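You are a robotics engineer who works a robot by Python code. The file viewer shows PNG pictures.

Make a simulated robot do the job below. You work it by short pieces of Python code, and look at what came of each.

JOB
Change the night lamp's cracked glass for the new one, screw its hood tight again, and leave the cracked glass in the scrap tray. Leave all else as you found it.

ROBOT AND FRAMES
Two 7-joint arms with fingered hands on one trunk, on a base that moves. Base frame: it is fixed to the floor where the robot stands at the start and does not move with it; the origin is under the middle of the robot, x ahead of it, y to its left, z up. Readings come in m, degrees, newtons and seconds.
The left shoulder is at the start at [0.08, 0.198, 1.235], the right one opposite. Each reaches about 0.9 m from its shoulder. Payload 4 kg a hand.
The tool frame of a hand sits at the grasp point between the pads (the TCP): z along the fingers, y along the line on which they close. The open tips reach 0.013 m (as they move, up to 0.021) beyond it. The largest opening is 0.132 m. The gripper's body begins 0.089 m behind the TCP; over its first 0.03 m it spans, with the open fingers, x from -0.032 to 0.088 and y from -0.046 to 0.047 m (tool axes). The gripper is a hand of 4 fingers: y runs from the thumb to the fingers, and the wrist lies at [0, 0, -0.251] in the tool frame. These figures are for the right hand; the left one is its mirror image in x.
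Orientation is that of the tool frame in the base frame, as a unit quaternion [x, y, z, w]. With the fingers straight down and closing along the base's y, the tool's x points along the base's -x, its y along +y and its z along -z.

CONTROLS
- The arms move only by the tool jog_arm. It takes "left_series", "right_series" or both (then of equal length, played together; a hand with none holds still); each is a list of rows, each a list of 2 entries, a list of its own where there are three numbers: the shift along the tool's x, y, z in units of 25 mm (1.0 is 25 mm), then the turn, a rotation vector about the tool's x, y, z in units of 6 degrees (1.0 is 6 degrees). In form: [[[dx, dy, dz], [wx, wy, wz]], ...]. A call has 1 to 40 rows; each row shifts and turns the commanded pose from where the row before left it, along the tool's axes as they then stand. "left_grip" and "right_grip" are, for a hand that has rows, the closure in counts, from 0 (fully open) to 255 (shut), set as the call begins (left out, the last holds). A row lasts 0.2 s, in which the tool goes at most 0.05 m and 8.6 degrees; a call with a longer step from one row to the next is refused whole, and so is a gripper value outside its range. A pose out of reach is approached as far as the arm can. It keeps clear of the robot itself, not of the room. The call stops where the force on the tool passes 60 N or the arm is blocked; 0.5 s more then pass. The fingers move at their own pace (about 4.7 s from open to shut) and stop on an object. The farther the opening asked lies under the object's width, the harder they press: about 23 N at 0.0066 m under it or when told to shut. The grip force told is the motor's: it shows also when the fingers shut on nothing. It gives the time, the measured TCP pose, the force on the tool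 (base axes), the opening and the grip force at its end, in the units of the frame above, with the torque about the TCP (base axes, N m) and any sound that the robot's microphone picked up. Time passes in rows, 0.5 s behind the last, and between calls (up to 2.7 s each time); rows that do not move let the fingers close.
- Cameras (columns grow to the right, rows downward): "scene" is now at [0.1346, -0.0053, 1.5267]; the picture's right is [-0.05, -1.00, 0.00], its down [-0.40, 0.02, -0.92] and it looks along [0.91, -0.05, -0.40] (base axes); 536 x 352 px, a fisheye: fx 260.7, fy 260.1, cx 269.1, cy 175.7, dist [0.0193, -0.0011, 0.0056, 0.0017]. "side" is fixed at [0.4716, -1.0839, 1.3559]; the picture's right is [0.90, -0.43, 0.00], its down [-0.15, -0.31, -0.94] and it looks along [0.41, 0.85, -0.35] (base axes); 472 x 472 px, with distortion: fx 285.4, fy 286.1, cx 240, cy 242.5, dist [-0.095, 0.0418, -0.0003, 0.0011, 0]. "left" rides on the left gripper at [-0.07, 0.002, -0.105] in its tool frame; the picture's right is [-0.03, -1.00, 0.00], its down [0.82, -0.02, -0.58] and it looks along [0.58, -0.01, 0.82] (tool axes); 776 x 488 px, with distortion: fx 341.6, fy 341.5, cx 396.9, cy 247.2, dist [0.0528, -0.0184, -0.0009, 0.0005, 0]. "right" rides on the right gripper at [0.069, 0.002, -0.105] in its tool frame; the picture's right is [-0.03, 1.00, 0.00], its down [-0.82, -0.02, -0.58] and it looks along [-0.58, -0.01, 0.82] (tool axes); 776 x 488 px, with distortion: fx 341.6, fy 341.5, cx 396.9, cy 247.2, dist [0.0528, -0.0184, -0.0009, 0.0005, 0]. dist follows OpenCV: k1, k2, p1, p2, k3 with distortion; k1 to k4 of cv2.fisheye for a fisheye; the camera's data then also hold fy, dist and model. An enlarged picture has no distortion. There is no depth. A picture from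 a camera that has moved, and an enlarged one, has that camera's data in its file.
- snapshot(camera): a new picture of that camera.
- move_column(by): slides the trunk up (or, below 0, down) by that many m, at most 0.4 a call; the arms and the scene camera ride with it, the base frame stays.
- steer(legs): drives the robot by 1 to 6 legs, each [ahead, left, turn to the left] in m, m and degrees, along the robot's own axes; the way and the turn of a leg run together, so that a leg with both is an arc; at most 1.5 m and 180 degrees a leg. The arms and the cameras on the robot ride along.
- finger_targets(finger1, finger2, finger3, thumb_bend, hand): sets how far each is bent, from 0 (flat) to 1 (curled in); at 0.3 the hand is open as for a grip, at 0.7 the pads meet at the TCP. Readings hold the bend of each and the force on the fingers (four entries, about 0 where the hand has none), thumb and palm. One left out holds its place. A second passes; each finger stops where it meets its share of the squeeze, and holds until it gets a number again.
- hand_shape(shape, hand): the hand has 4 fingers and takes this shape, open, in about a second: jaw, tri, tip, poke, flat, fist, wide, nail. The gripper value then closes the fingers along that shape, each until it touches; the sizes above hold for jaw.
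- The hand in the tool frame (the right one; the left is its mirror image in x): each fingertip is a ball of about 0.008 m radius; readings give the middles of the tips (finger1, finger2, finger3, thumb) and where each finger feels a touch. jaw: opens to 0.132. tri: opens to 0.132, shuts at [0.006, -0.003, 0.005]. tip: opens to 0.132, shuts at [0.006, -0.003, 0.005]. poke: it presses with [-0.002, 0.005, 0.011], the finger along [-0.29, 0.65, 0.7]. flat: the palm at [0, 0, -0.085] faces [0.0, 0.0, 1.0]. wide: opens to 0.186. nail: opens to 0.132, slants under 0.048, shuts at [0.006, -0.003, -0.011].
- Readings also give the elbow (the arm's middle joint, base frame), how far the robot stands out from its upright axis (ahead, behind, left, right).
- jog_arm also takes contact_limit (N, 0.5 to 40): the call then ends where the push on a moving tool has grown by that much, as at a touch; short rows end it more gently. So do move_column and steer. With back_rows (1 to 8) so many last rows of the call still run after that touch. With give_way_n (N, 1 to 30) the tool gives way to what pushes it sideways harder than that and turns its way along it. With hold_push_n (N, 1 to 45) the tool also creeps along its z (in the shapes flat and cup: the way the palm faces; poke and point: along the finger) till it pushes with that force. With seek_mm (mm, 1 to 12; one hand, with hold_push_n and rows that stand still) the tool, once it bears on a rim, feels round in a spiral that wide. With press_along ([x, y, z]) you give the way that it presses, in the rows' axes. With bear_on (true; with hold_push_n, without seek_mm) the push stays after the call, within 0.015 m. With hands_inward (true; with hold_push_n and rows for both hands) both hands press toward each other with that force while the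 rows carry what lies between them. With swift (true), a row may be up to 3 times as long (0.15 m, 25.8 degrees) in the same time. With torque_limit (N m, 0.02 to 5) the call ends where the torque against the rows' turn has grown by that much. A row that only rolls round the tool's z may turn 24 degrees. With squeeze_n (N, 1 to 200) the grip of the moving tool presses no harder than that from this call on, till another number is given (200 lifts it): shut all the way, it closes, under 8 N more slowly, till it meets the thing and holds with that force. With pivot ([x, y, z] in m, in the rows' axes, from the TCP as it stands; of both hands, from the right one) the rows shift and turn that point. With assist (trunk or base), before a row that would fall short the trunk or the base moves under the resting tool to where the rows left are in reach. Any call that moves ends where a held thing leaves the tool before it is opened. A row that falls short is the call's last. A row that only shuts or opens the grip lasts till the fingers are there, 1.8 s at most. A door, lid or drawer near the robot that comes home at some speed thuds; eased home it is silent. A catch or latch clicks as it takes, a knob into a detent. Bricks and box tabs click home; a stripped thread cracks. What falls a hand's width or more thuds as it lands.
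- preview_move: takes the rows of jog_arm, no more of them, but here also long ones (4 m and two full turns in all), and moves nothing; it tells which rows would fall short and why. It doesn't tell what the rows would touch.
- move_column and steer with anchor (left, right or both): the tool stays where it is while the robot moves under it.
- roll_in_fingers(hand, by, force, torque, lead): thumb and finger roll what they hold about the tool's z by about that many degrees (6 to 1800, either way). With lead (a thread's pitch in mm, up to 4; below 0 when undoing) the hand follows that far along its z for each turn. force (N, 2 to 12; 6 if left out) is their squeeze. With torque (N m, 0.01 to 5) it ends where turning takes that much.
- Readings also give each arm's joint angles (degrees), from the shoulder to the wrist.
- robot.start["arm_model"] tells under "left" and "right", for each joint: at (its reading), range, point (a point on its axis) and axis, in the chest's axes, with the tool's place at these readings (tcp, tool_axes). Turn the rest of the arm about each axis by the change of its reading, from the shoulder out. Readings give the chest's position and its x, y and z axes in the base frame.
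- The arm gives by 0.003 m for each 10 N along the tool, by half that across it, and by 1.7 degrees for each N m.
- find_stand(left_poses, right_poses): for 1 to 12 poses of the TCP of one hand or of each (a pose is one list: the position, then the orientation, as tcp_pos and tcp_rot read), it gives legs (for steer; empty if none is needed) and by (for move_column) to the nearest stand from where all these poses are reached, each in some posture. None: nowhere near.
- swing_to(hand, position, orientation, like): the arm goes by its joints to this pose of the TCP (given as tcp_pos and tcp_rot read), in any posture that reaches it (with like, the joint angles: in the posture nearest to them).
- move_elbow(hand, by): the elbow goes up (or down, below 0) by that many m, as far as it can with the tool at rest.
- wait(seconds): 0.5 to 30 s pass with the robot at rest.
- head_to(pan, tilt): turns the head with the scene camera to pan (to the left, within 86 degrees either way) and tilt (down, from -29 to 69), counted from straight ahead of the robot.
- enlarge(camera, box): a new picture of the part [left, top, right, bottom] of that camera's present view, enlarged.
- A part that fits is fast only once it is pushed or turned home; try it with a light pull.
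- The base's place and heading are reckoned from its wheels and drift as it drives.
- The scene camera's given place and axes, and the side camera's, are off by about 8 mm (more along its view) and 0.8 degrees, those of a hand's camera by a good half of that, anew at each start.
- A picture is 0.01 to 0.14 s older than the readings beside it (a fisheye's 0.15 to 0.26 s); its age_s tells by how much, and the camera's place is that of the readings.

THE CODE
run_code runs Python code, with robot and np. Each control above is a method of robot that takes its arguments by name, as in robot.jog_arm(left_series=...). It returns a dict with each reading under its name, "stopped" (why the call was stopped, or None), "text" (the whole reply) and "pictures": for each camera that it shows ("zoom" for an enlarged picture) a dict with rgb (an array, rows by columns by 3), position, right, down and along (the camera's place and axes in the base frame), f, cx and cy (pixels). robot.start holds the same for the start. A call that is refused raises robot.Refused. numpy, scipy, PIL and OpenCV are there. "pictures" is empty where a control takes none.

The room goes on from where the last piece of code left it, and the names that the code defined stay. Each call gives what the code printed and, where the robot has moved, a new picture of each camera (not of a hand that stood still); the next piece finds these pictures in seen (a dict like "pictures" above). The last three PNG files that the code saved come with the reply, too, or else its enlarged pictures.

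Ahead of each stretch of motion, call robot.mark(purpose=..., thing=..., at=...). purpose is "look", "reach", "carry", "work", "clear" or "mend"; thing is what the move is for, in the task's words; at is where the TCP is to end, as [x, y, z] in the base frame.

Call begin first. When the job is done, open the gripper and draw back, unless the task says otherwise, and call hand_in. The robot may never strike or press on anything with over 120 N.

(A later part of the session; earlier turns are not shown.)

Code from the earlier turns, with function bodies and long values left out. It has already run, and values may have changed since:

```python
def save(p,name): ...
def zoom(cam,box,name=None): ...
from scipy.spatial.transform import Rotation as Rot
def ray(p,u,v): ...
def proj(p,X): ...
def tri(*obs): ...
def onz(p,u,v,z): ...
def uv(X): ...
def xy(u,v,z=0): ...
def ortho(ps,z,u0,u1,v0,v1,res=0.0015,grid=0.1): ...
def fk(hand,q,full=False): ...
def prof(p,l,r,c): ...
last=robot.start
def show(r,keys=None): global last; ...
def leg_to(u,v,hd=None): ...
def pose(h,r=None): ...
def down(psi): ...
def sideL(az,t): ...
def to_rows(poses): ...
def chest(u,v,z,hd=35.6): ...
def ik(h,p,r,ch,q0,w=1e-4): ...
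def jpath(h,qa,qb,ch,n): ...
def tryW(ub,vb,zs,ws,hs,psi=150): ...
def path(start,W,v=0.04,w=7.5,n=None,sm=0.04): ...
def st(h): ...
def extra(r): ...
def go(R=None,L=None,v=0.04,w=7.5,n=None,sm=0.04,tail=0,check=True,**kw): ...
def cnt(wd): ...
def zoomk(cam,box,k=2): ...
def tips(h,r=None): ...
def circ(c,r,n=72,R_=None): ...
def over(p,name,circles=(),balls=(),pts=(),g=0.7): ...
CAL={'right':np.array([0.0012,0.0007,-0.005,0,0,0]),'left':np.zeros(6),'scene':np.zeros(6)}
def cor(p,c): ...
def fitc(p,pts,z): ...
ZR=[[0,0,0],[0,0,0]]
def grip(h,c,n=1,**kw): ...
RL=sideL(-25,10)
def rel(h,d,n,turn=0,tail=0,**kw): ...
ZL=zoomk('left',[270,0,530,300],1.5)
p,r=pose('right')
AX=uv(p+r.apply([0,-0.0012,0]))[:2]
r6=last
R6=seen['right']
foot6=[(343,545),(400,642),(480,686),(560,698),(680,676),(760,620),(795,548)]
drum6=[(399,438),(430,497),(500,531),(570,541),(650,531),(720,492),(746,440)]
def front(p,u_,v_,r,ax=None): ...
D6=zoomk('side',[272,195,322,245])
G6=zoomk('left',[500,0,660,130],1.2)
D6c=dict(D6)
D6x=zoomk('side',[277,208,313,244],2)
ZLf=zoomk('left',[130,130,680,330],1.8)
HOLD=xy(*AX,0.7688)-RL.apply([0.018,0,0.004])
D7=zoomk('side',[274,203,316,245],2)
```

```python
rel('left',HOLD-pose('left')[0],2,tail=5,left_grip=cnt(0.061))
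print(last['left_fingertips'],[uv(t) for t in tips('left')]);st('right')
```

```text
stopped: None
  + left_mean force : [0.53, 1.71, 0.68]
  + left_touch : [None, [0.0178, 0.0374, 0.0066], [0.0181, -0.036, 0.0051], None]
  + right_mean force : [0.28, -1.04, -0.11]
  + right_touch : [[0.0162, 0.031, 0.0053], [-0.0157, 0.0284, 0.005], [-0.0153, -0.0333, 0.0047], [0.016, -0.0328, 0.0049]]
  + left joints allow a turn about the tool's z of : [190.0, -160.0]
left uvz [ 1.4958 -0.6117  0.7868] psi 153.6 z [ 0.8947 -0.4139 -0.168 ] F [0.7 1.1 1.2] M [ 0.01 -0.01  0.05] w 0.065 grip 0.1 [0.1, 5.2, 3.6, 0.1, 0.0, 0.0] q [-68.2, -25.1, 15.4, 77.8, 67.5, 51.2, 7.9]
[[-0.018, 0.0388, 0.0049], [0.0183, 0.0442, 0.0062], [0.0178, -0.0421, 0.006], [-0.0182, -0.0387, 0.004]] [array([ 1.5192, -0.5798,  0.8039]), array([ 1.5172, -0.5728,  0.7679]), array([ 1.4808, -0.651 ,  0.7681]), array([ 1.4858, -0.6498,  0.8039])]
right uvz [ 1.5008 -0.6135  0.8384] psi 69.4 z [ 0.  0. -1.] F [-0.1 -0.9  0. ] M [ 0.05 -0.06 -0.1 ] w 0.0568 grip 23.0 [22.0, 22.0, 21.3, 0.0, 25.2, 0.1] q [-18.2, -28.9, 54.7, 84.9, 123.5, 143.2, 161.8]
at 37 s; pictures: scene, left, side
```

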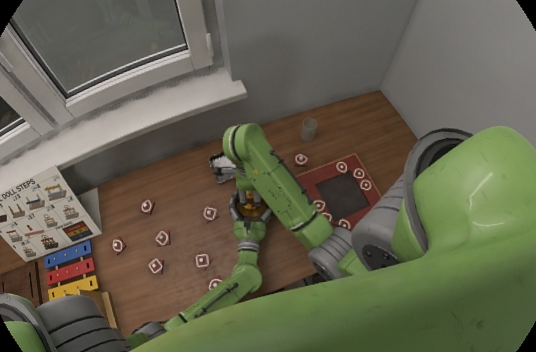

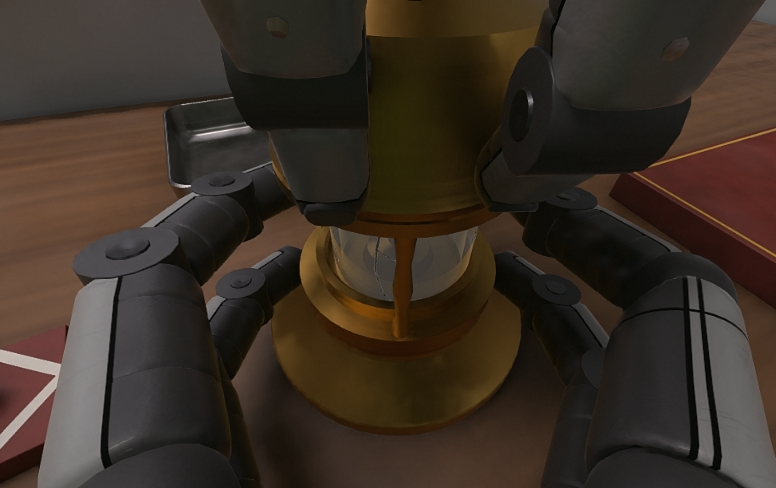

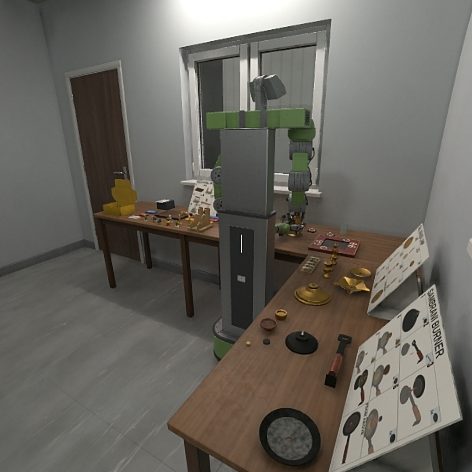

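```python
print(last['left_bend'])
show(robot.finger_targets(finger2=0.68,finger3=0.68,hand='left'));extra(last);st('left');st('right')
print(last['left_bend'],last['left_fingertips'])
```

```text
[0.51, 0.48, 0.49, 0.51]
stopped: None
  + left_mean force : [-1.05, 0.42, 0.43]
  + left_touch : [None, [0.0191, 0.0383, 0.0068], [0.0181, -0.0365, 0.0065], None]
  + right_mean force : [0.75, -0.59, -0.49]
  + right_touch : [[0.0174, 0.0303, 0.005], [-0.0159, 0.0292, 0.005], [-0.0152, -0.0336, 0.005], [0.0159, -0.0323, 0.0054]]
left uvz [ 1.4954 -0.6116  0.7869] psi 153.7 z [ 0.8958 -0.4114 -0.168 ] F [-0.5  0.1  0.8] M [ 0.04 -0.02  0.1 ] w 0.0622 grip 5.7 [0.0, 6.3, 5.4, 0.0, 0.1, 0.0] q [-68.3, -25.2, 15.4, 77.9, 67.6, 51.2, 7.8]
right uvz [ 1.5007 -0.6134  0.8384] psi 69.4 z [ 0.  0. -1.] F [ 0.3 -0.7 -0.6] M [-0.02 -0.12 -0.1 ] w 0.0568 grip 23.5 [22.0, 22.0, 21.1, 0.0, 25.2, 0.0] q [-18.2, -28.9, 54.6, 84.9, 123.5, 143.2, 161.8]
[0.51, 0.48, 0.49, 0.51] [[-0.018, 0.0388, 0.0049], [0.0183, 0.0442, 0.0062], [0.0178, -0.0421, 0.006], [-0.0183, -0.0375, 0.0052]]
at 39 s; pictures: scene, side
```

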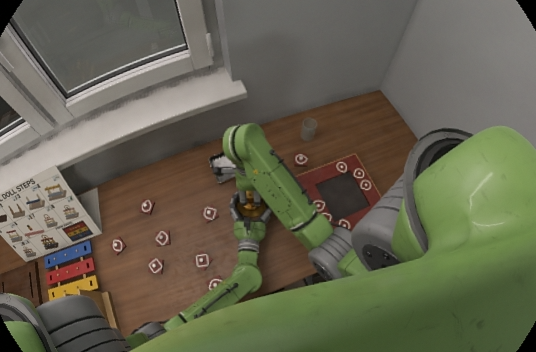

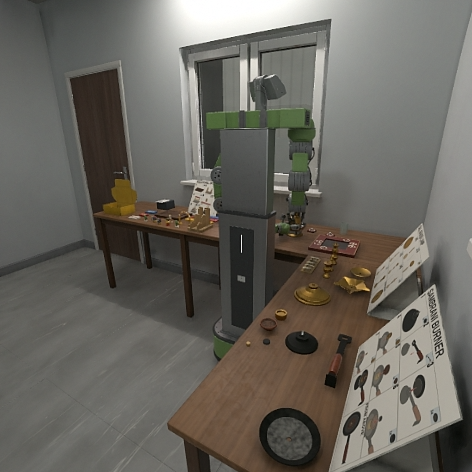

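```python
grip('left',cnt(0.0535))
L7=robot.snapshot(camera='left')['pictures']['left']
def roll(h,deg,n,dz=0,tail=0,**kw):
    # deg>0: counter-clockwise seen from above (tool z points down); dz>0: up
    rows=[[[0,0,-dz/n/0.025],[0,0,-deg/n/6]]]*n+[ZR]*tail
    show(robot.jog_arm(**{h+'_series':rows},**kw));extra(last);st('right');st('left')
robot.mark(purpose='work',thing='hood',at=pose('right')[0].tolist())
roll('right',24,5,dz=0.0002,torque_limit=2.0)
```

```text
stopped: None
  + left_mean force : [0.18, 0.58, -0.41]
  + left_touch : [[-0.0174, 0.0243, 0.0036], [0.018, 0.0378, 0.006], [0.0181, -0.0351, 0.0052], [-0.0177, -0.0259, 0.0053]]
  + right_mean force : [0.15, -0.84, -0.46]
  + right_touch : [[0.0169, 0.031, 0.0048], [-0.0156, 0.0301, 0.0052], [-0.0152, -0.0331, 0.0045], [0.0153, -0.0334, 0.005]]
  + left joints allow a turn about the tool's z of : [190.0, -160.0]
left uvz [ 1.4961 -0.6119  0.7867] psi 154.2 z [ 0.8964 -0.4102 -0.1681] F [1.5 0.3 0.2] M [-0.   -0.02  0.05] w 0.0559 grip 10.0 [5.0, 8.5, 9.2, 0.0, 3.7, 0.0] q [-68.2, -25.1, 15.4, 77.8, 67.4, 51.2, 8.0]
[[-0.0184, 0.0309, 0.0041], [0.0183, 0.0446, 0.0049], [0.0182, -0.0409, 0.0052], [-0.0177, -0.0315, 0.0041]]
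stopped: None
  + left_touch : [[-0.0191, 0.0244, 0.0057], [0.0181, 0.0379, 0.0051], [0.018, -0.0355, 0.0054], [-0.0182, -0.0258, 0.0046]]
  + right_touch : [[0.0164, 0.0321, 0.005], [-0.0163, 0.0301, 0.0053], [-0.0145, -0.0323, 0.0047], [0.0164, -0.033, 0.0047]]
  + right joints allow a turn about the tool's z of : [50.0, -320.0]
right uvz [ 1.5008 -0.6131  0.8387] psi 93.6 z [ 0.0064 -0.0033 -1.    ] F [ 3.5 -0.3 -3. ] M [ 0.02 -0.13 -0.06] w 0.0568 grip 23.2 [22.5, 23.4, 21.2, 0.1, 24.0, 0.1] q [-18.4, -31.1, 58.2, 82.5, 125.0, 140.9, 139.6]
left uvz [ 1.4961 -0.6119  0.7867] psi 154.2 z [ 0.8964 -0.4102 -0.1681] F [-0.1  0.2  0.2] M [0.   0.02 0.08] w 0.0559 grip 8.7 [5.2, 8.6, 8.9, 0.1, 4.3, 0.0] q [-68.3, -25.1, 15.4, 77.8, 67.5, 51.3, 7.9]
at 41 s; pictures: scene, right, left, side
```

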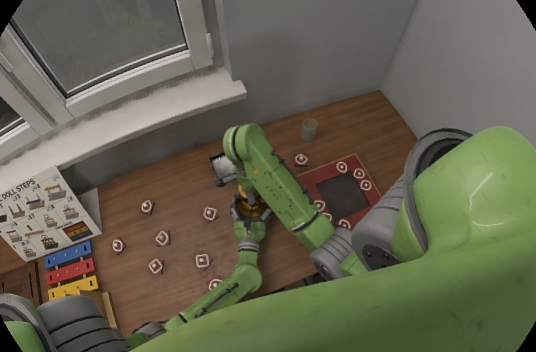

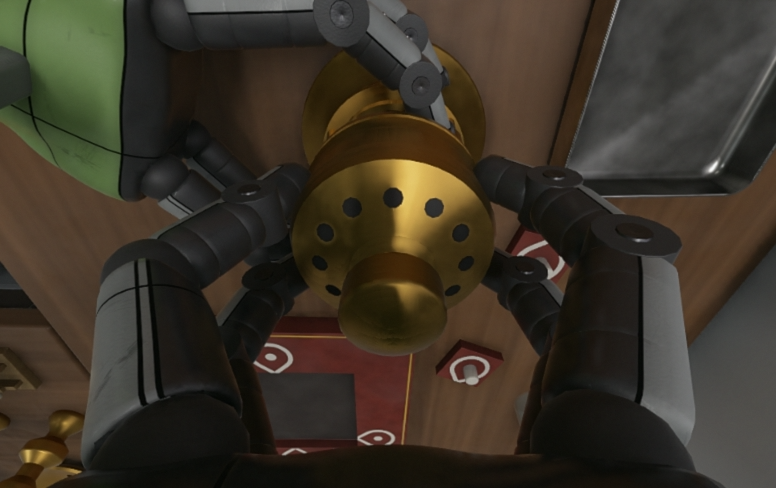

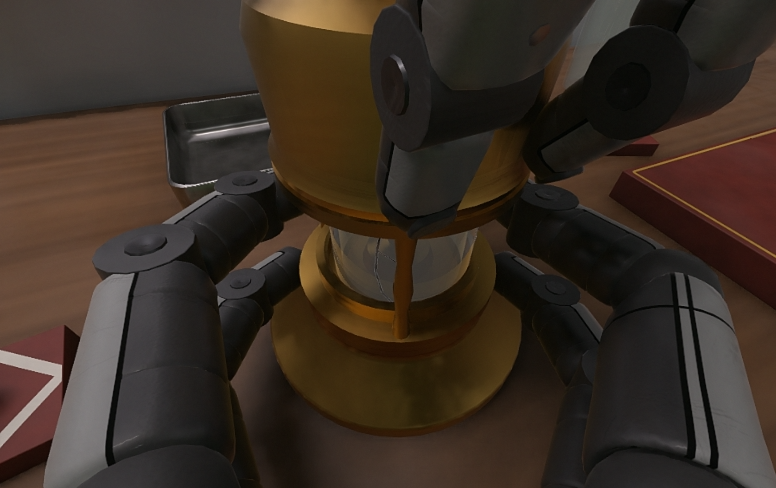

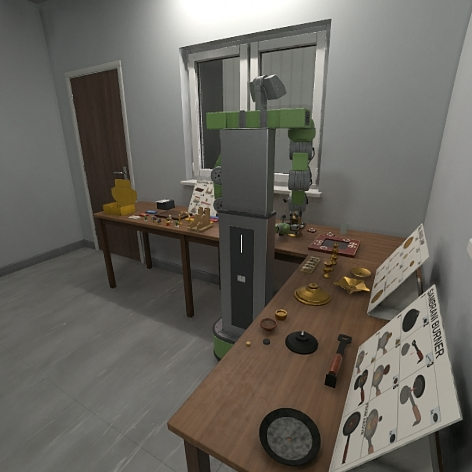

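```python
HE=[(R6,r6),(seen['right'],last)]
roll('right',130,9,dz=0.0008,torque_limit=1.0,pivot=[0,-0.001,0])
```

```text
stopped: None
  + left_touch : [[-0.0192, 0.0256, 0.0047], [0.0178, 0.0382, 0.0053], [0.0178, -0.0364, 0.005], [-0.018, -0.0254, 0.005]]
  + right_touch : [[0.0167, 0.0311, 0.0047], [-0.0163, 0.03, 0.0044], [-0.0151, -0.033, 0.0057], [0.0159, -0.0331, 0.0047]]
  + right joints allow a turn about the tool's z of : [180.0, -190.0]
right uvz [ 1.5003 -0.6106  0.8402] psi 223.8 z [-0.0023  0.0038 -1.    ] F [ 5.1  3.2 -3.6] M [ 0.13  0.04 -0.04] w 0.0562 grip 22.7 [20.8, 23.2, 23.8, 0.1, 24.8, 0.0] q [-18.5, -41.9, 77.9, 66.9, 133.9, 128.9, 17.9]
left uvz [ 1.4963 -0.6116  0.7863] psi 154.1 z [ 0.8952 -0.4128 -0.1681] F [-2.9 -2.3 -0.8] M [ 0.04 -0.03 -0.02] w 0.0561 grip 10.2 [5.8, 7.7, 10.3, 0.0, 5.1, 0.0] q [-68.3, -24.7, 14.4, 78.6, 67.7, 51.2, 7.7]
at 43 s; pictures: scene, right, side
```

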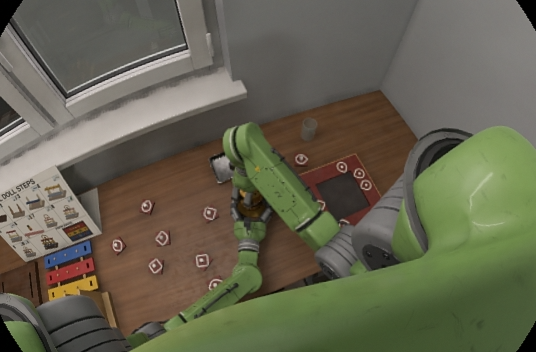

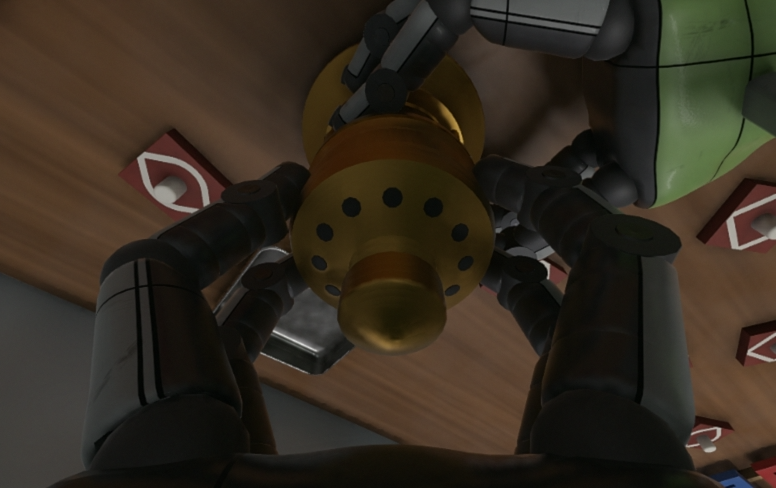

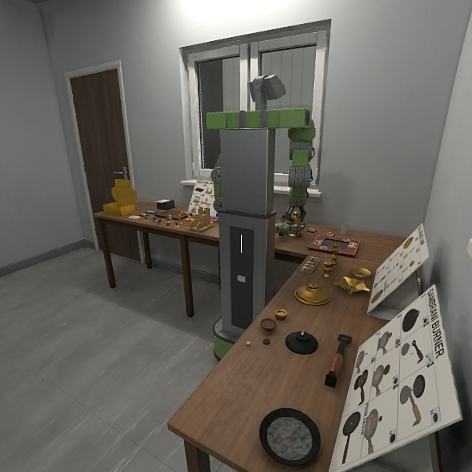

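```python
HE.append((seen['right'],last))
def screw(deg,n,d=(0,0,0),tail=2,**kw):
    p,r=pose('right');rows=[]
    for i in range(n):
        ri=Rot.from_euler('z',deg*i/n,degrees=True)*r
        rows.append([(ri.inv().apply(xy(*d))/n/0.025).tolist(),[0,0,-deg/n/6]])
    show(robot.jog_arm(right_series=rows+[ZR]*tail,**kw));extra(last);st('right');st('left')
screw(175,21,d=(0.0007,0.0004,0.0017),torque_limit=1.0,pivot=[0,-0.001,0])
L8=robot.snapshot(camera='left')['pictures']['left'];over(L8,'a.png')
D7=zoomk('side',[274,203,316,245],2);over(D7,'b.png')
```

```text
stopped: None
  + left_mean force : [0.13, -1.22, 1.68]
  + left_touch : [[-0.0174, 0.0248, 0.0036], [0.0174, 0.0365, 0.0046], [0.0177, -0.0374, 0.0048], [-0.0178, -0.0262, 0.0051]]
  + right_mean force : [1.23, 0.58, -7.39]
  + right_touch : [[0.0163, 0.0308, 0.0051], [-0.0154, 0.0301, 0.0049], [-0.0153, -0.0327, 0.0055], [0.016, -0.0326, 0.0054]]
  + right joints allow a turn about the tool's z of : [350.0, -20.0]
right uvz [ 1.4993 -0.6139  0.8414] psi 38.6 z [ 0.0021 -0.0039 -1.    ] F [ 1.   0.5 -8.2] M [-0.07 -0.08  0.04] w 0.0569 grip 23.1 [22.5, 21.4, 22.5, 0.0, 24.9, 0.0] q [-18.4, -46.0, 85.3, 61.2, 135.8, 125.0, -154.7]
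left uvz [ 1.4967 -0.6117  0.7859] psi 154.6 z [ 0.8945 -0.4141 -0.1683] F [-1.  -1.2  1. ] M [-0.05 -0.    0.01] w 0.0561 grip 9.6 [5.1, 8.3, 10.0, 0.0, 4.9, 0.0] q [-68.1, -26.7, 18.3, 76.6, 67.5, 50.9, 8.1]
at 49 s; pictures: scene, right, side, a.png, b.png
```

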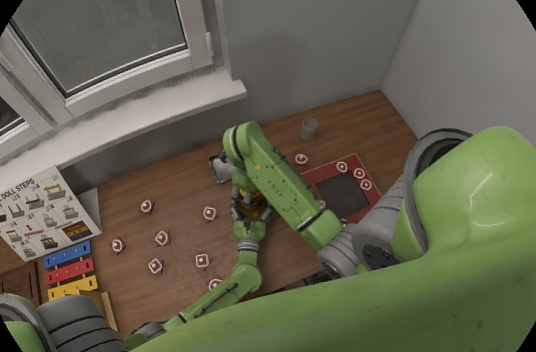

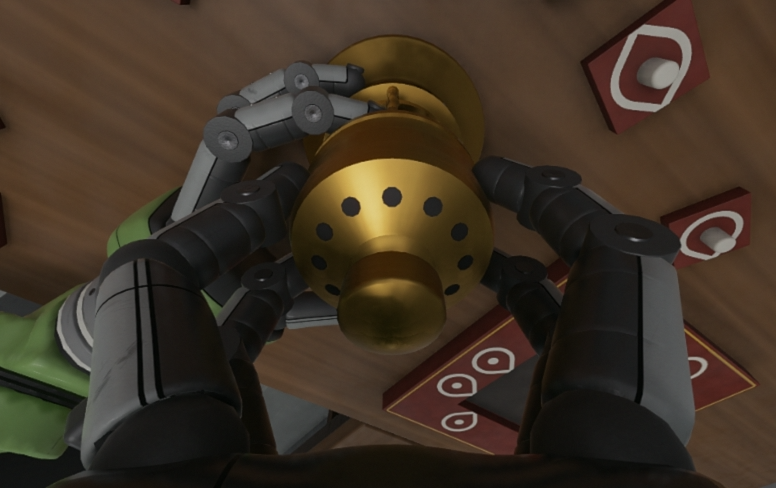

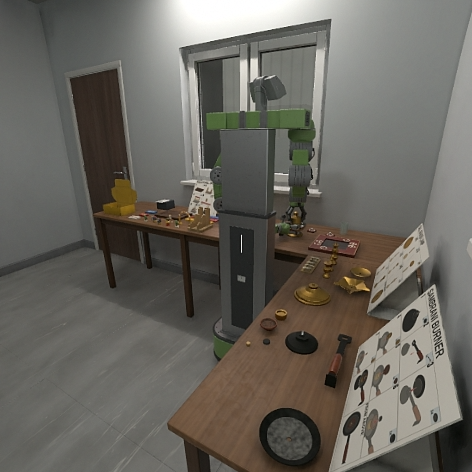

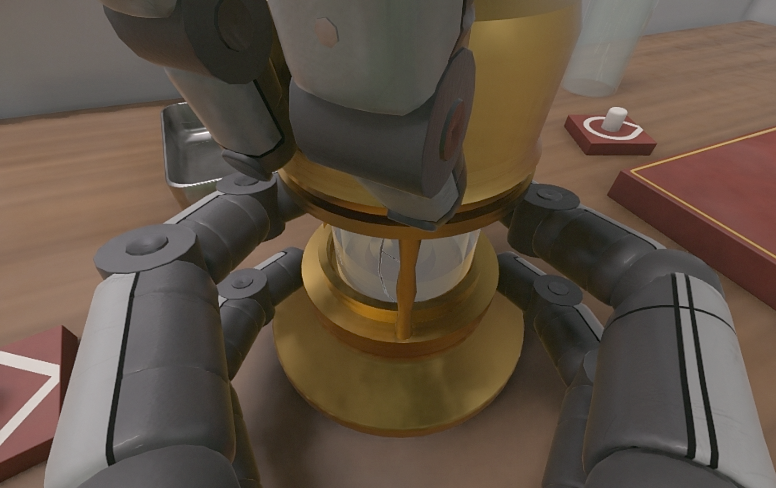

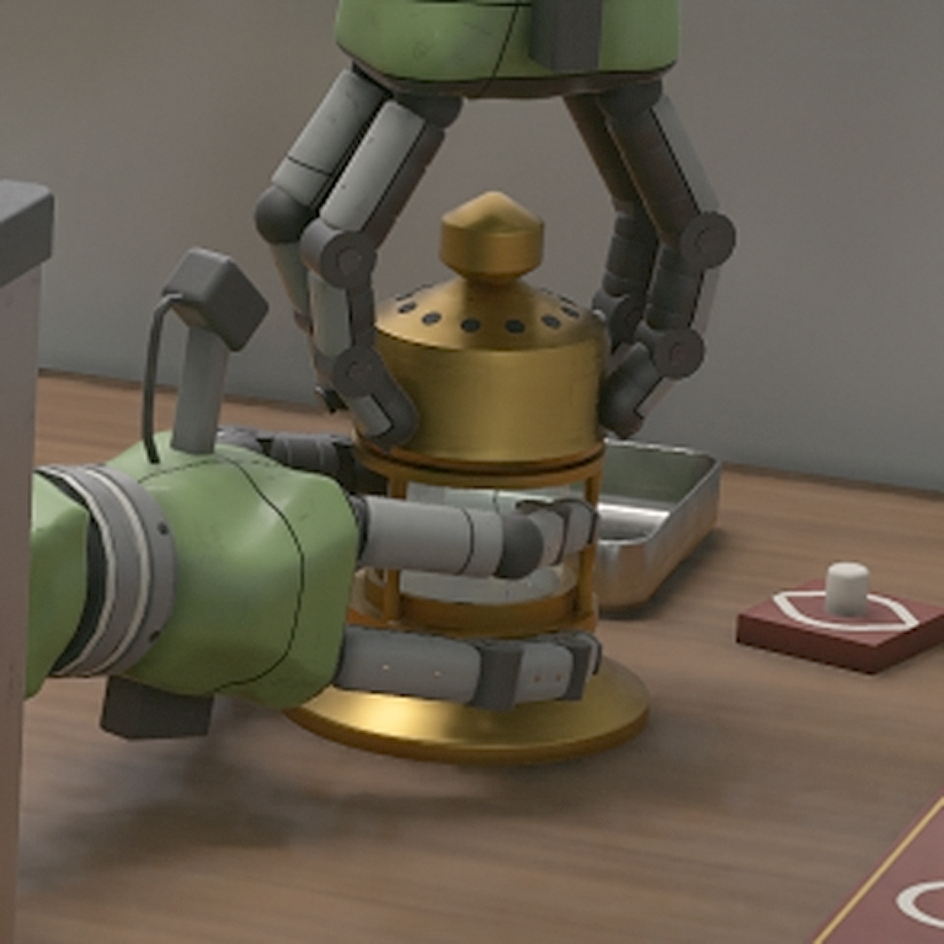

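```python
HE.append((seen['right'],last));TURN=329
def rewind(deg,dz=0):
    n=int(np.ceil(abs(deg)/23))
    rows=[ZR]*4+[[[0,0,-dz/n/0.025],[0,0,-deg/n/6]]]*n
    show(robot.jog_arm(right_series=rows,right_grip=cnt(0.078),pivot=[0,-0.001,0]));st('right')
rewind(-329,dz=-0.0015)
grip('right',255)
if not last['stopped']:
    screw(120,15,d=(0,0,0.0026),torque_limit=1.0,pivot=[0,-0.001,0]);TURN+=120
```

```text
stopped: None
right uvz [ 1.5008 -0.6151  0.838 ] psi 69.5 z [ 0.0017 -0.0057 -1.    ] F [-0.6 -0.5  0.2] M [-0.04  0.02  0.  ] w 0.0798 grip 0.2 [0.1, 0.0, 0.0, 0.0, 0.1, 0.0] q [-18.3, -16.4, 32.3, 100.5, 111.2, 157.6, 149.7]
stopped: None
  + left_mean force : [0.41, -1.9, 1.01]
  + left_touch : [[-0.0182, 0.0245, 0.0043], [0.0178, 0.0384, 0.006], [0.0174, -0.0363, 0.0048], [-0.0181, -0.0262, 0.0043]]
  + right_mean force : [-0.28, -0.4, 0.01]
  + right_touch : [[0.0154, 0.0306, 0.0054], [-0.0151, 0.0316, 0.0053], [-0.0157, -0.0323, 0.0054], [0.0176, -0.0332, 0.0056]]
  + right joints allow a turn about the tool's z of : [20.0, -350.0]
right uvz [ 1.5004 -0.6151  0.8386] psi 69.5 z [ 0.0012 -0.0038 -1.    ] F [-0.8 -0.3  0.3] M [ 0.01 -0.02  0.01] w 0.0568 grip 23.1 [21.3, 20.6, 19.7, 0.0, 22.3, 0.0] q [-18.3, -16.5, 32.3, 100.6, 111.2, 157.6, 149.6]
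[[0.0179, 0.0349, 0.0044], [-0.0182, 0.0337, 0.0053], [-0.0183, -0.036, 0.0047], [0.0185, -0.0377, 0.0051]]
stopped: None
  + left_mean force : [-0.43, -2.82, 2.21]
  + left_touch : [[-0.0183, 0.0245, 0.0046], [0.0178, 0.0365, 0.0065], [0.0182, -0.0372, 0.0055], [-0.0191, -0.0267, 0.0038]]
  + right_mean force : [0.02, 4.29, -7.38]
  + right_touch : [[0.0164, 0.0317, 0.0056], [-0.0161, 0.0308, 0.0059], [-0.0157, -0.0313, 0.005], [0.0171, -0.0331, 0.0056]]
  + right joints allow a turn about the tool's z of : [140.0, -230.0]
right uvz [ 1.5009 -0.6116  0.8391] psi 189.7 z [-0.0039  0.0009 -1.    ] F [ 2.8  2.5 -7.2] M [ 0.06 -0.05  0.01] w 0.0567 grip 22.9 [22.4, 22.9, 20.4, 0.0, 20.9, 0.1] q [-18.4, -29.8, 56.2, 83.6, 124.4, 142.3, 42.5]
left uvz [ 1.4966 -0.6115  0.7859] psi 154.5 z [ 0.8941 -0.4139 -0.171 ] F [-2.  -2.   1.1] M [ 0.    0.   -0.02] w 0.0564 grip 10.9 [6.2, 8.9, 11.4, 0.0, 6.4, 0.0] q [-68.2, -24.4, 13.8, 78.9, 67.8, 51.0, 7.8]
at 60 s; pictures: scene, right, side
```

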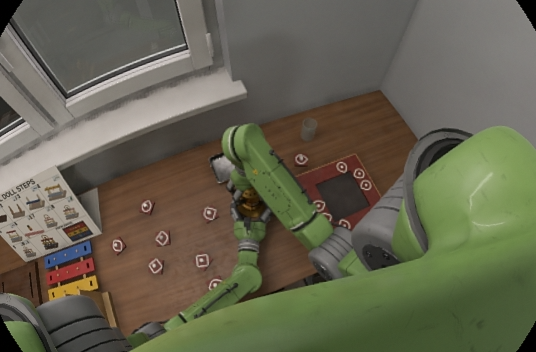

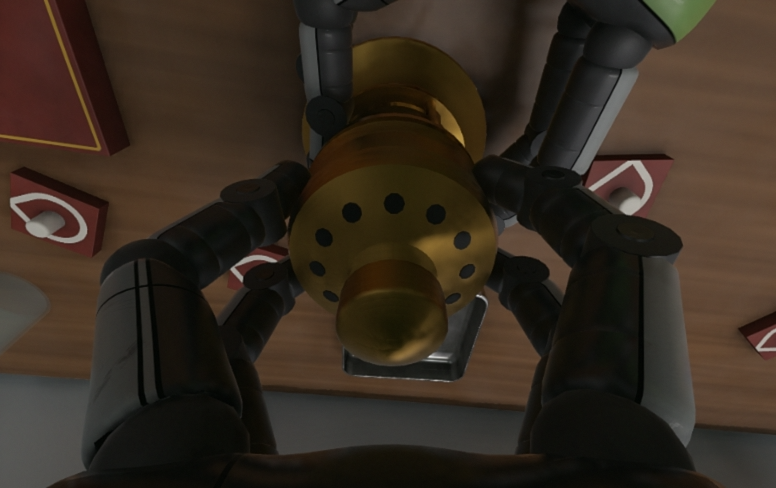

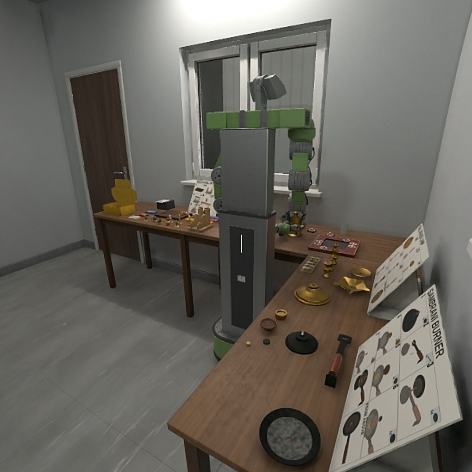

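```python
HE.append((seen['right'],last))
for k in range(2):
    screw(105,13,d=(0.0003*(1-k),0.0003*(1-k),0.0008),torque_limit=1.0,pivot=[0,-0.001,0]);TURN+=105
    if last['stopped'] or last['right_mean force'][2]>-4.5: break
print(TURN)
L8=robot.snapshot(camera='left')['pictures']['left'];over(L8,'a.png')
D7=zoomk('side',[274,203,316,245],2);over(D7,'b.png')
```

```text
stopped: None
  + left_mean force : [1.39, -2.35, 1.56]
  + left_touch : [[-0.0175, 0.0249, 0.0042], [0.0188, 0.0368, 0.0056], [0.0183, -0.0368, 0.0053], [-0.0186, -0.0258, 0.0041]]
  + right_mean force : [-2.3, 2.89, -7.59]
  + right_touch : [[0.0166, 0.0313, 0.0053], [-0.0156, 0.031, 0.0051], [-0.0154, -0.0324, 0.0048], [0.0175, -0.0337, 0.0056]]
  + right joints allow a turn about the tool's z of : [250.0, -120.0]
right uvz [ 1.4993 -0.614   0.8379] psi 295.0 z [-0.0054  0.0033 -1.    ] F [-1.2  3.3 -7. ] M [0.01 0.01 0.02] w 0.0568 grip 23.1 [22.0, 21.8, 21.3, 0.0, 22.0, 0.0] q [-18.2, -40.3, 75.0, 68.9, 132.8, 130.7, -54.6]
left uvz [ 1.4971 -0.613   0.7858] psi 154.5 z [ 0.8933 -0.4167 -0.1683] F [-0.4 -1.9  1.3] M [-0.01 -0.02  0.  ] w 0.0564 grip 11.2 [6.3, 9.0, 11.5, 0.0, 6.2, 0.0] q [-68.1, -23.7, 12.5, 79.6, 67.8, 50.8, 7.8]
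stopped: None
  + left_mean force : [0.62, -0.6, 2.51]
  + left_touch : [[-0.0198, 0.0253, 0.006], [0.0179, 0.0382, 0.005], [0.0174, -0.0372, 0.0051], [-0.0194, -0.0259, 0.0052]]
  + right_mean force : [-1.3, 0.35, -10.87]
  + right_touch : [[0.0163, 0.0308, 0.0049], [-0.0165, 0.0313, 0.0047], [-0.0157, -0.0327, 0.005], [0.0164, -0.0333, 0.0055]]
  + right joints allow a turn about the tool's z of : [350.0, -20.0]
right uvz [ 1.5012 -0.6144  0.8404] psi 39.5 z [-0.0038 -0.0061 -1.    ] F [ -0.5   0.8 -10.9] M [-0.01 -0.01  0.02] w 0.0568 grip 22.9 [22.6, 20.5, 20.3, 0.1, 22.6, 0.1] q [-18.3, -45.0, 84.4, 61.5, 135.2, 126.2, -156.4]
left uvz [ 1.498  -0.6118  0.7871] psi 154.1 z [ 0.895  -0.4125 -0.1696] F [0.1 0.3 2. ] M [-0.02 -0.02  0.03] w 0.0558 grip 9.3 [5.9, 8.4, 9.3, 0.0, 4.6, 0.0] q [-68.1, -26.0, 16.4, 78.3, 68.0, 50.9, 7.3]
659
at 67 s; pictures: scene, right, side, a.png, b.png
```

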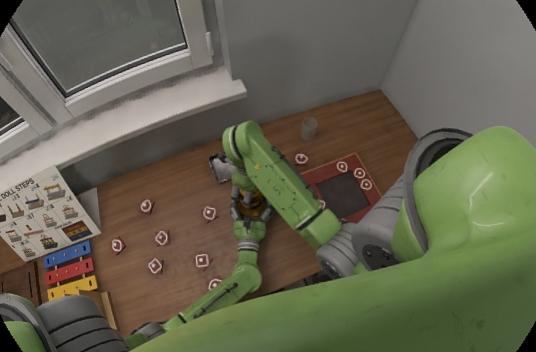

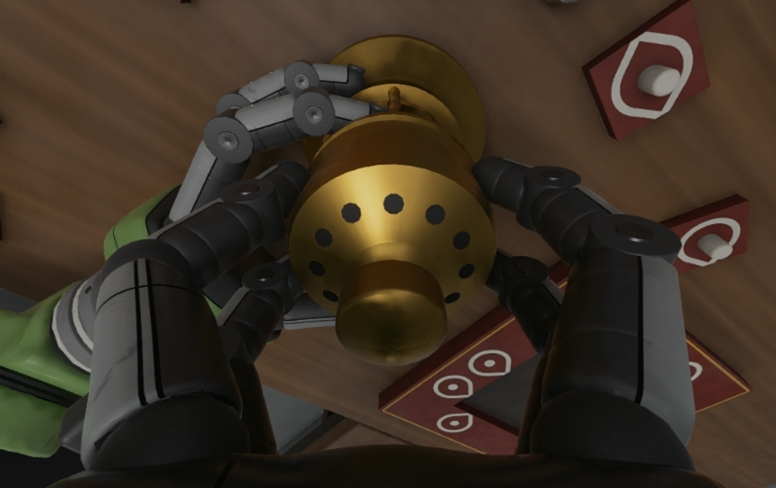

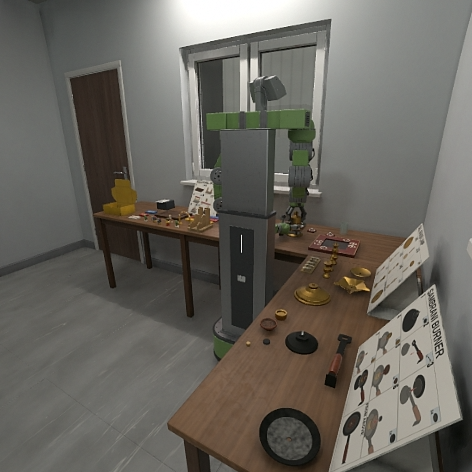

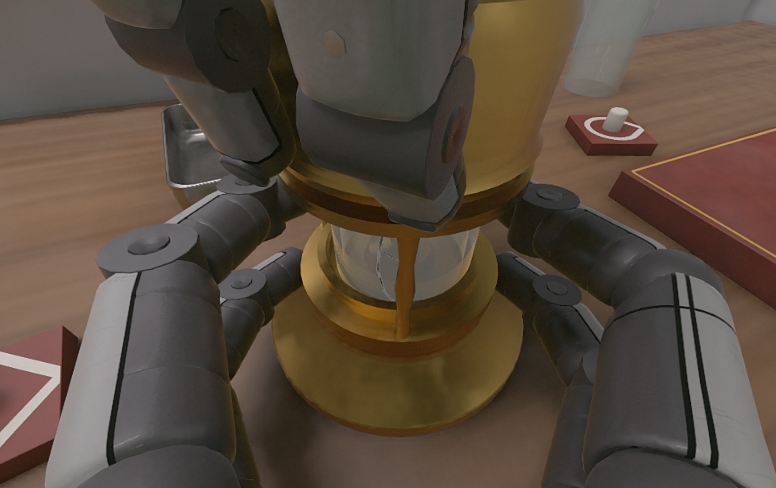

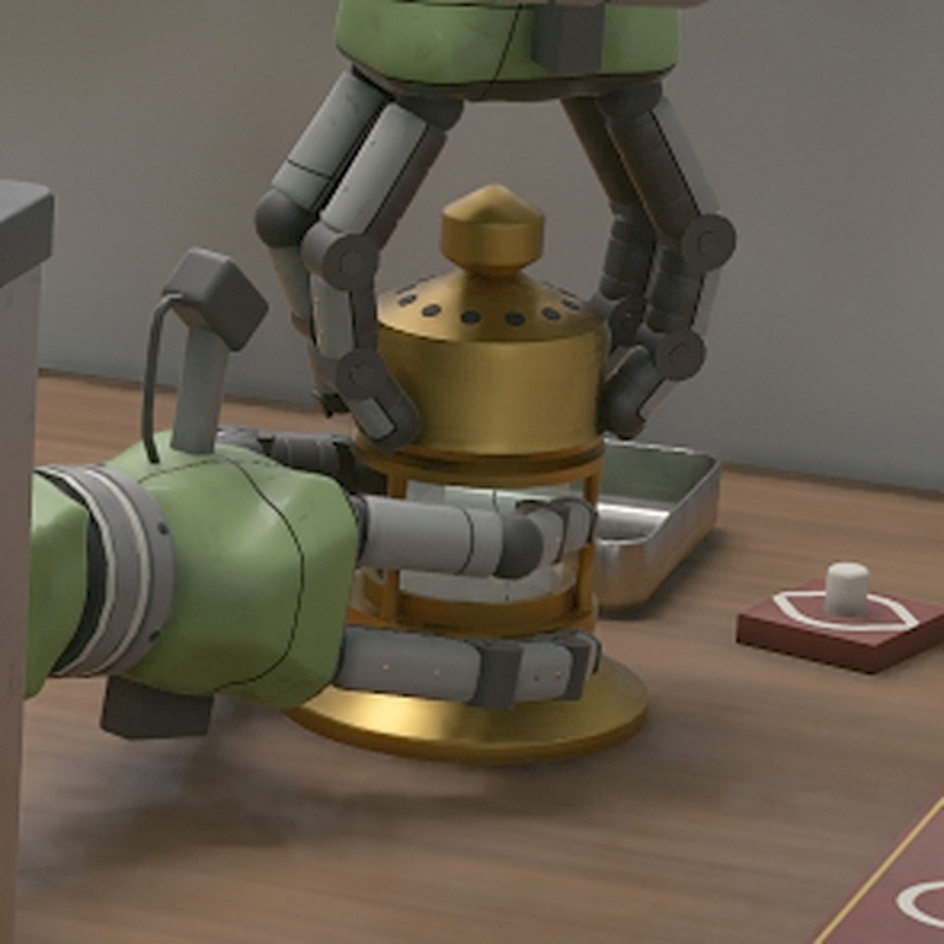

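```python
HE.append((seen['right'],last))
rewind(-330,dz=0.005)
grip('right',255)
ZG3=pose('right')[0][2]
for k in range(3):
    screw(110,13,d=(0,0.0004*(k==0),0.0022 if k==0 else 0.0007),torque_limit=1.0,pivot=[0,-0.0008,0]);TURN+=110
    if last['stopped'] or last['right_mean force'][2]>-4.0: break
print(TURN)
L8=robot.snapshot(camera='left')['pictures']['left'];over(L8,'a.png')
D7=zoomk('side',[274,203,316,245],2);over(D7,'b.png')
```

```text
stopped: None
right uvz [ 1.5007 -0.6158  0.8489] psi 69.5 z [-0.0046 -0.0056 -1.    ] F [-0.6  0.   0.6] M [-0.02  0.01  0.  ] w 0.0793 grip 0.0 [0.0, 0.0, 0.0, 0.1, 0.0, 0.0] q [-18.1, -21.7, 43.4, 94.3, 111.4, 157.5, 149.5]
stopped: None
  + left_mean force : [1.22, -0.4, -0.06]
  + left_touch : [[-0.0189, 0.0255, 0.0053], [0.0175, 0.0377, 0.0047], [0.0181, -0.0364, 0.0052], [-0.0187, -0.0259, 0.0047]]
  + right_mean force : [-0.16, 0.04, 0.02]
  + right_touch : [[0.0172, 0.0306, 0.0047], [-0.0169, 0.0294, 0.0055], [-0.0181, -0.0307, 0.0054], [0.0167, -0.0333, 0.0045]]
  + right joints allow a turn about the tool's z of : [20.0, -340.0]
right uvz [ 1.5005 -0.6158  0.8484] psi 69.7 z [-0.0051 -0.0037 -1.    ] F [-1.4  0.6  0.1] M [ 0.03 -0.01  0.  ] w 0.057 grip 23.5 [20.5, 19.9, 20.3, 0.0, 19.8, 0.0] q [-18.1, -21.6, 43.3, 94.3, 111.6, 157.4, 149.5]
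[[0.0181, 0.0358, 0.0045], [-0.0183, 0.0337, 0.0048], [-0.0182, -0.0363, 0.0046], [0.0186, -0.0383, 0.0054]]
stopped: None
  + left_mean force : [-1.98, -2.4, 0.22]
  + left_touch : [[-0.0191, 0.0252, 0.005], [0.0178, 0.0367, 0.0057], [0.0178, -0.037, 0.0049], [-0.0191, -0.0271, 0.0052]]
  + right_mean force : [1.98, 4.39, -3.34]
  + right_touch : [[0.0173, 0.0305, 0.0055], [-0.0176, 0.03, 0.0051], [-0.0171, -0.0315, 0.0051], [0.017, -0.0329, 0.0051]]
  + right joints allow a turn about the tool's z of : [130.0, -230.0]
right uvz [ 1.5018 -0.6124  0.8487] psi 180.0 z [ 0.  0. -1.] F [ 4.4  2.9 -4. ] M [-0.07 -0.08 -0.03] w 0.0567 grip 23.0 [21.4, 22.2, 20.6, 0.0, 19.2, 0.0] q [-18.5, -33.6, 64.2, 79.1, 125.0, 141.3, 53.1]
left uvz [ 1.4977 -0.6114  0.7873] psi 154.5 z [ 0.8941 -0.4139 -0.171 ] F [-3.2 -1.3 -0.3] M [0.   0.   0.02] w 0.056 grip 9.4 [5.4, 8.4, 10.3, 0.0, 5.1, 0.1] q [-68.1, -23.7, 11.8, 80.9, 68.5, 50.7, 6.9]
769
at 79 s; pictures: scene, right, side, a.png, b.png
```

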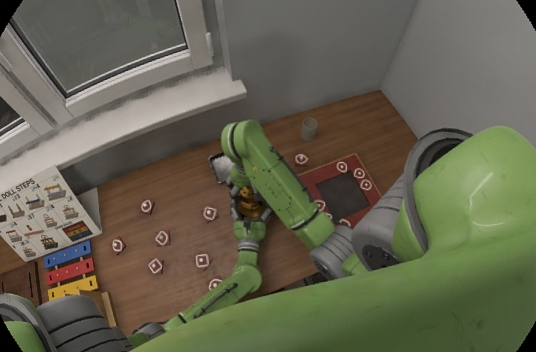

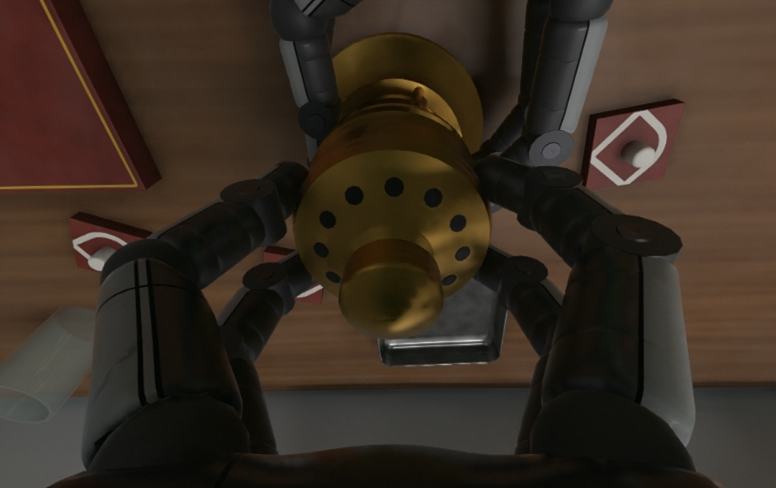

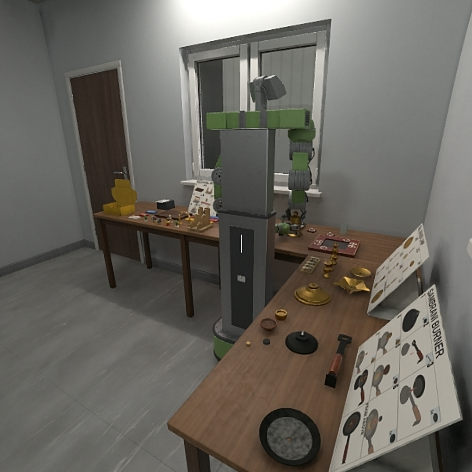

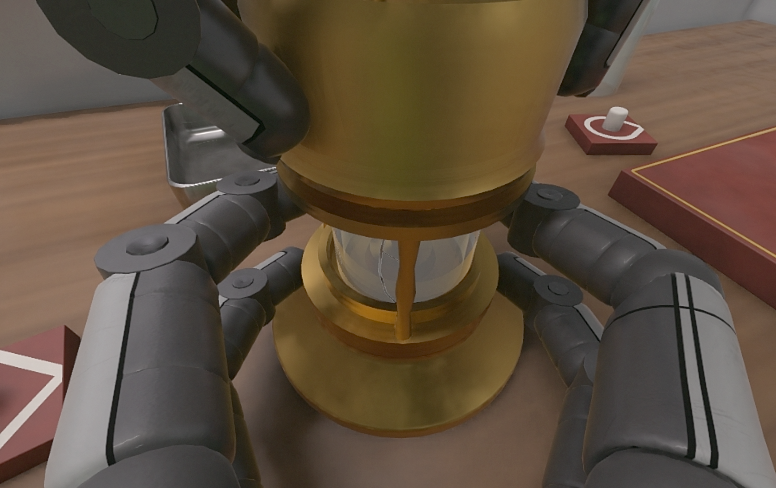

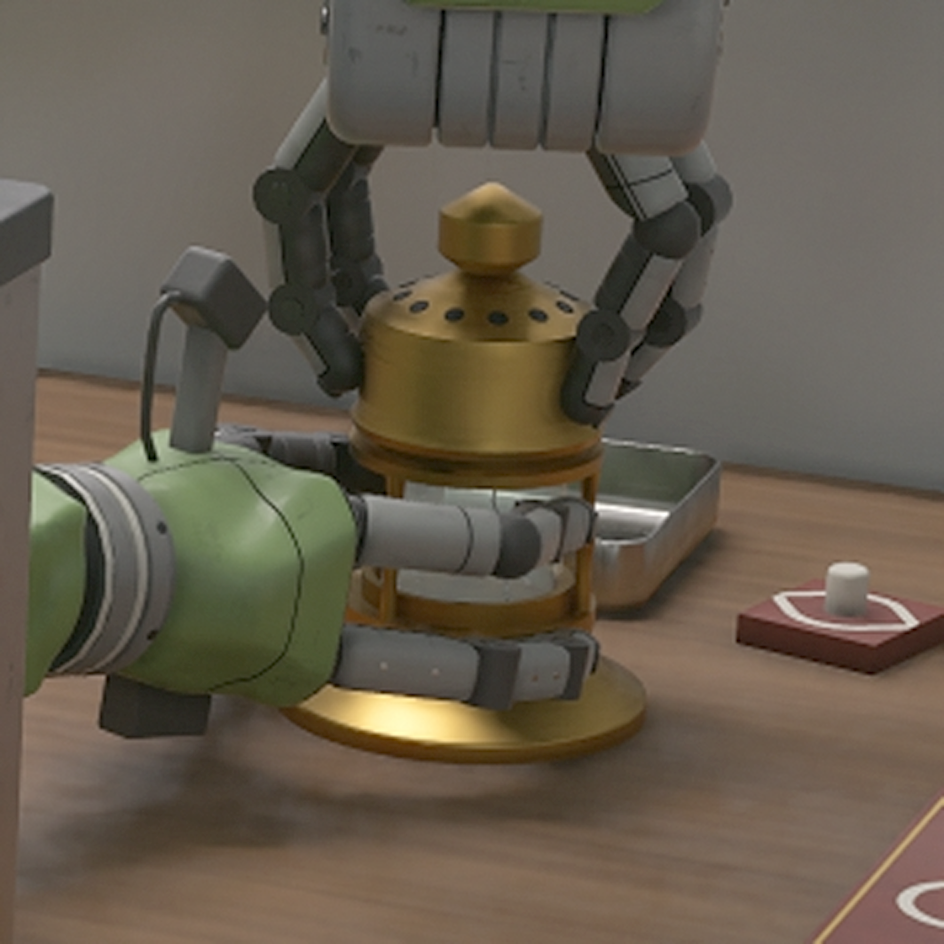

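```python
HE.append((seen['right'],last));RG1=seen['right']
screw(70,9,d=(0.0007,0.0003,0.0025),torque_limit=1.0,pivot=[0,-0.0008,0]);TURN+=70
if last['right_mean force'][2]<-5 and not last['stopped']:
    for k in range(2):
        screw(75,9,d=(0,0,0.0003),torque_limit=1.0,pivot=[0,-0.0008,0]);TURN+=75
        if last['stopped'] or last['right_mean force'][2]>-4.0: break
print(TURN)
L8=robot.snapshot(camera='left')['pictures']['left'];over(L8,'a.png')
```

```text
stopped: None
  + left_mean force : [0.07, -3.06, 0.25]
  + left_touch : [[-0.018, 0.0244, 0.0043], [0.0183, 0.0362, 0.0063], [0.018, -0.0375, 0.0047], [-0.0181, -0.0263, 0.0047]]
  + right_mean force : [-1.1, 3.36, -6.47]
  + right_touch : [[0.017, 0.0309, 0.0051], [-0.0175, 0.0282, 0.0047], [-0.0168, -0.031, 0.0048], [0.0167, -0.0327, 0.0047]]
  + right joints allow a turn about the tool's z of : [200.0, -160.0]
right uvz [ 1.5002 -0.6129  0.849 ] psi 249.5 z [ 0.0013  0.0025 -1.    ] F [ 0.1  3.4 -6.5] M [ 0.08 -0.04 -0.03] w 0.0567 grip 22.7 [21.0, 21.4, 21.5, 0.0, 19.9, 0.0] q [-18.4, -41.2, 77.4, 68.9, 131.2, 132.9, -10.7]
left uvz [ 1.4975 -0.6127  0.7856] psi 154.4 z [ 0.8929 -0.4164 -0.1711] F [-1.3 -3.  -0.6] M [ 0.05 -0.02 -0.04] w 0.0562 grip 11.5 [5.6, 8.0, 10.9, 0.0, 5.9, 0.0] q [-68.1, -23.2, 10.9, 81.5, 68.6, 50.5, 6.7]
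stopped: None
  + left_mean force : [2.65, -0.71, -0.01]
  + left_touch : [[-0.0178, 0.0246, 0.0036], [0.0175, 0.037, 0.0061], [0.0185, -0.0379, 0.0056], [-0.0182, -0.0255, 0.0043]]
  + right_mean force : [-3.57, 0.01, -5.13]
  + right_touch : [[0.0167, 0.0316, 0.005], [-0.0177, 0.0281, 0.0048], [-0.0164, -0.0309, 0.0057], [0.0172, -0.0322, 0.0044]]
  + right joints allow a turn about the tool's z of : [280.0, -90.0]
right uvz [ 1.4978 -0.6147  0.8484] psi 324.9 z [-0.0044  0.0007 -1.    ] F [-2.4  1.8 -5.8] M [0.06 0.02 0.  ] w 0.0566 grip 22.9 [21.3, 21.4, 21.6, 0.0, 20.2, 0.1] q [-18.3, -44.5, 83.4, 63.8, 133.6, 129.2, -83.6]
left uvz [ 1.4963 -0.6135  0.7864] psi 154.9 z [ 0.8927 -0.418  -0.1684] F [ 1.8 -2.1  0.1] M [-0.04 -0.02  0.03] w 0.0566 grip 10.8 [5.8, 8.7, 10.2, 0.0, 5.8, 0.0] q [-67.9, -23.6, 11.9, 80.7, 68.3, 50.5, 7.2]
stopped: None
  + left_mean force : [1.8, 2.27, 0.47]
  + left_touch : [[-0.0177, 0.0253, 0.0042], [0.0181, 0.0374, 0.0062], [0.0185, -0.0363, 0.0056], [-0.0189, -0.0267, 0.0048]]
  + right_mean force : [-1.34, -3.28, -7.0]
  + right_touch : [[0.0167, 0.0312, 0.0051], [-0.0165, 0.0294, 0.0056], [-0.0173, -0.0316, 0.0055], [0.0174, -0.033, 0.0053]]
  + right joints allow a turn about the tool's z of : [350.0, -10.0]
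right uvz [ 1.5017 -0.614   0.852 ] psi 39.9 z [-0.0078 -0.0043 -1.    ] F [-3.7 -2.4 -6.5] M [-0.02 -0.01  0.02] w 0.0566 grip 23.2 [21.1, 21.3, 21.7, 0.0, 20.3, 0.0] q [-18.3, -45.0, 85.8, 61.3, 133.8, 128.4, -158.1]
left uvz [ 1.4965 -0.6131  0.7862] psi 154.9 z [ 0.8927 -0.418  -0.1684] F [ 2.5  0.8 -0.6] M [-0.02  0.01 -0.01] w 0.0561 grip 9.5 [6.2, 9.8, 9.6, 0.1, 4.7, 0.1] q [-67.8, -24.7, 13.7, 79.9, 68.3, 50.4, 7.3]
989
at 87 s; pictures: scene, right, side, a.png
```

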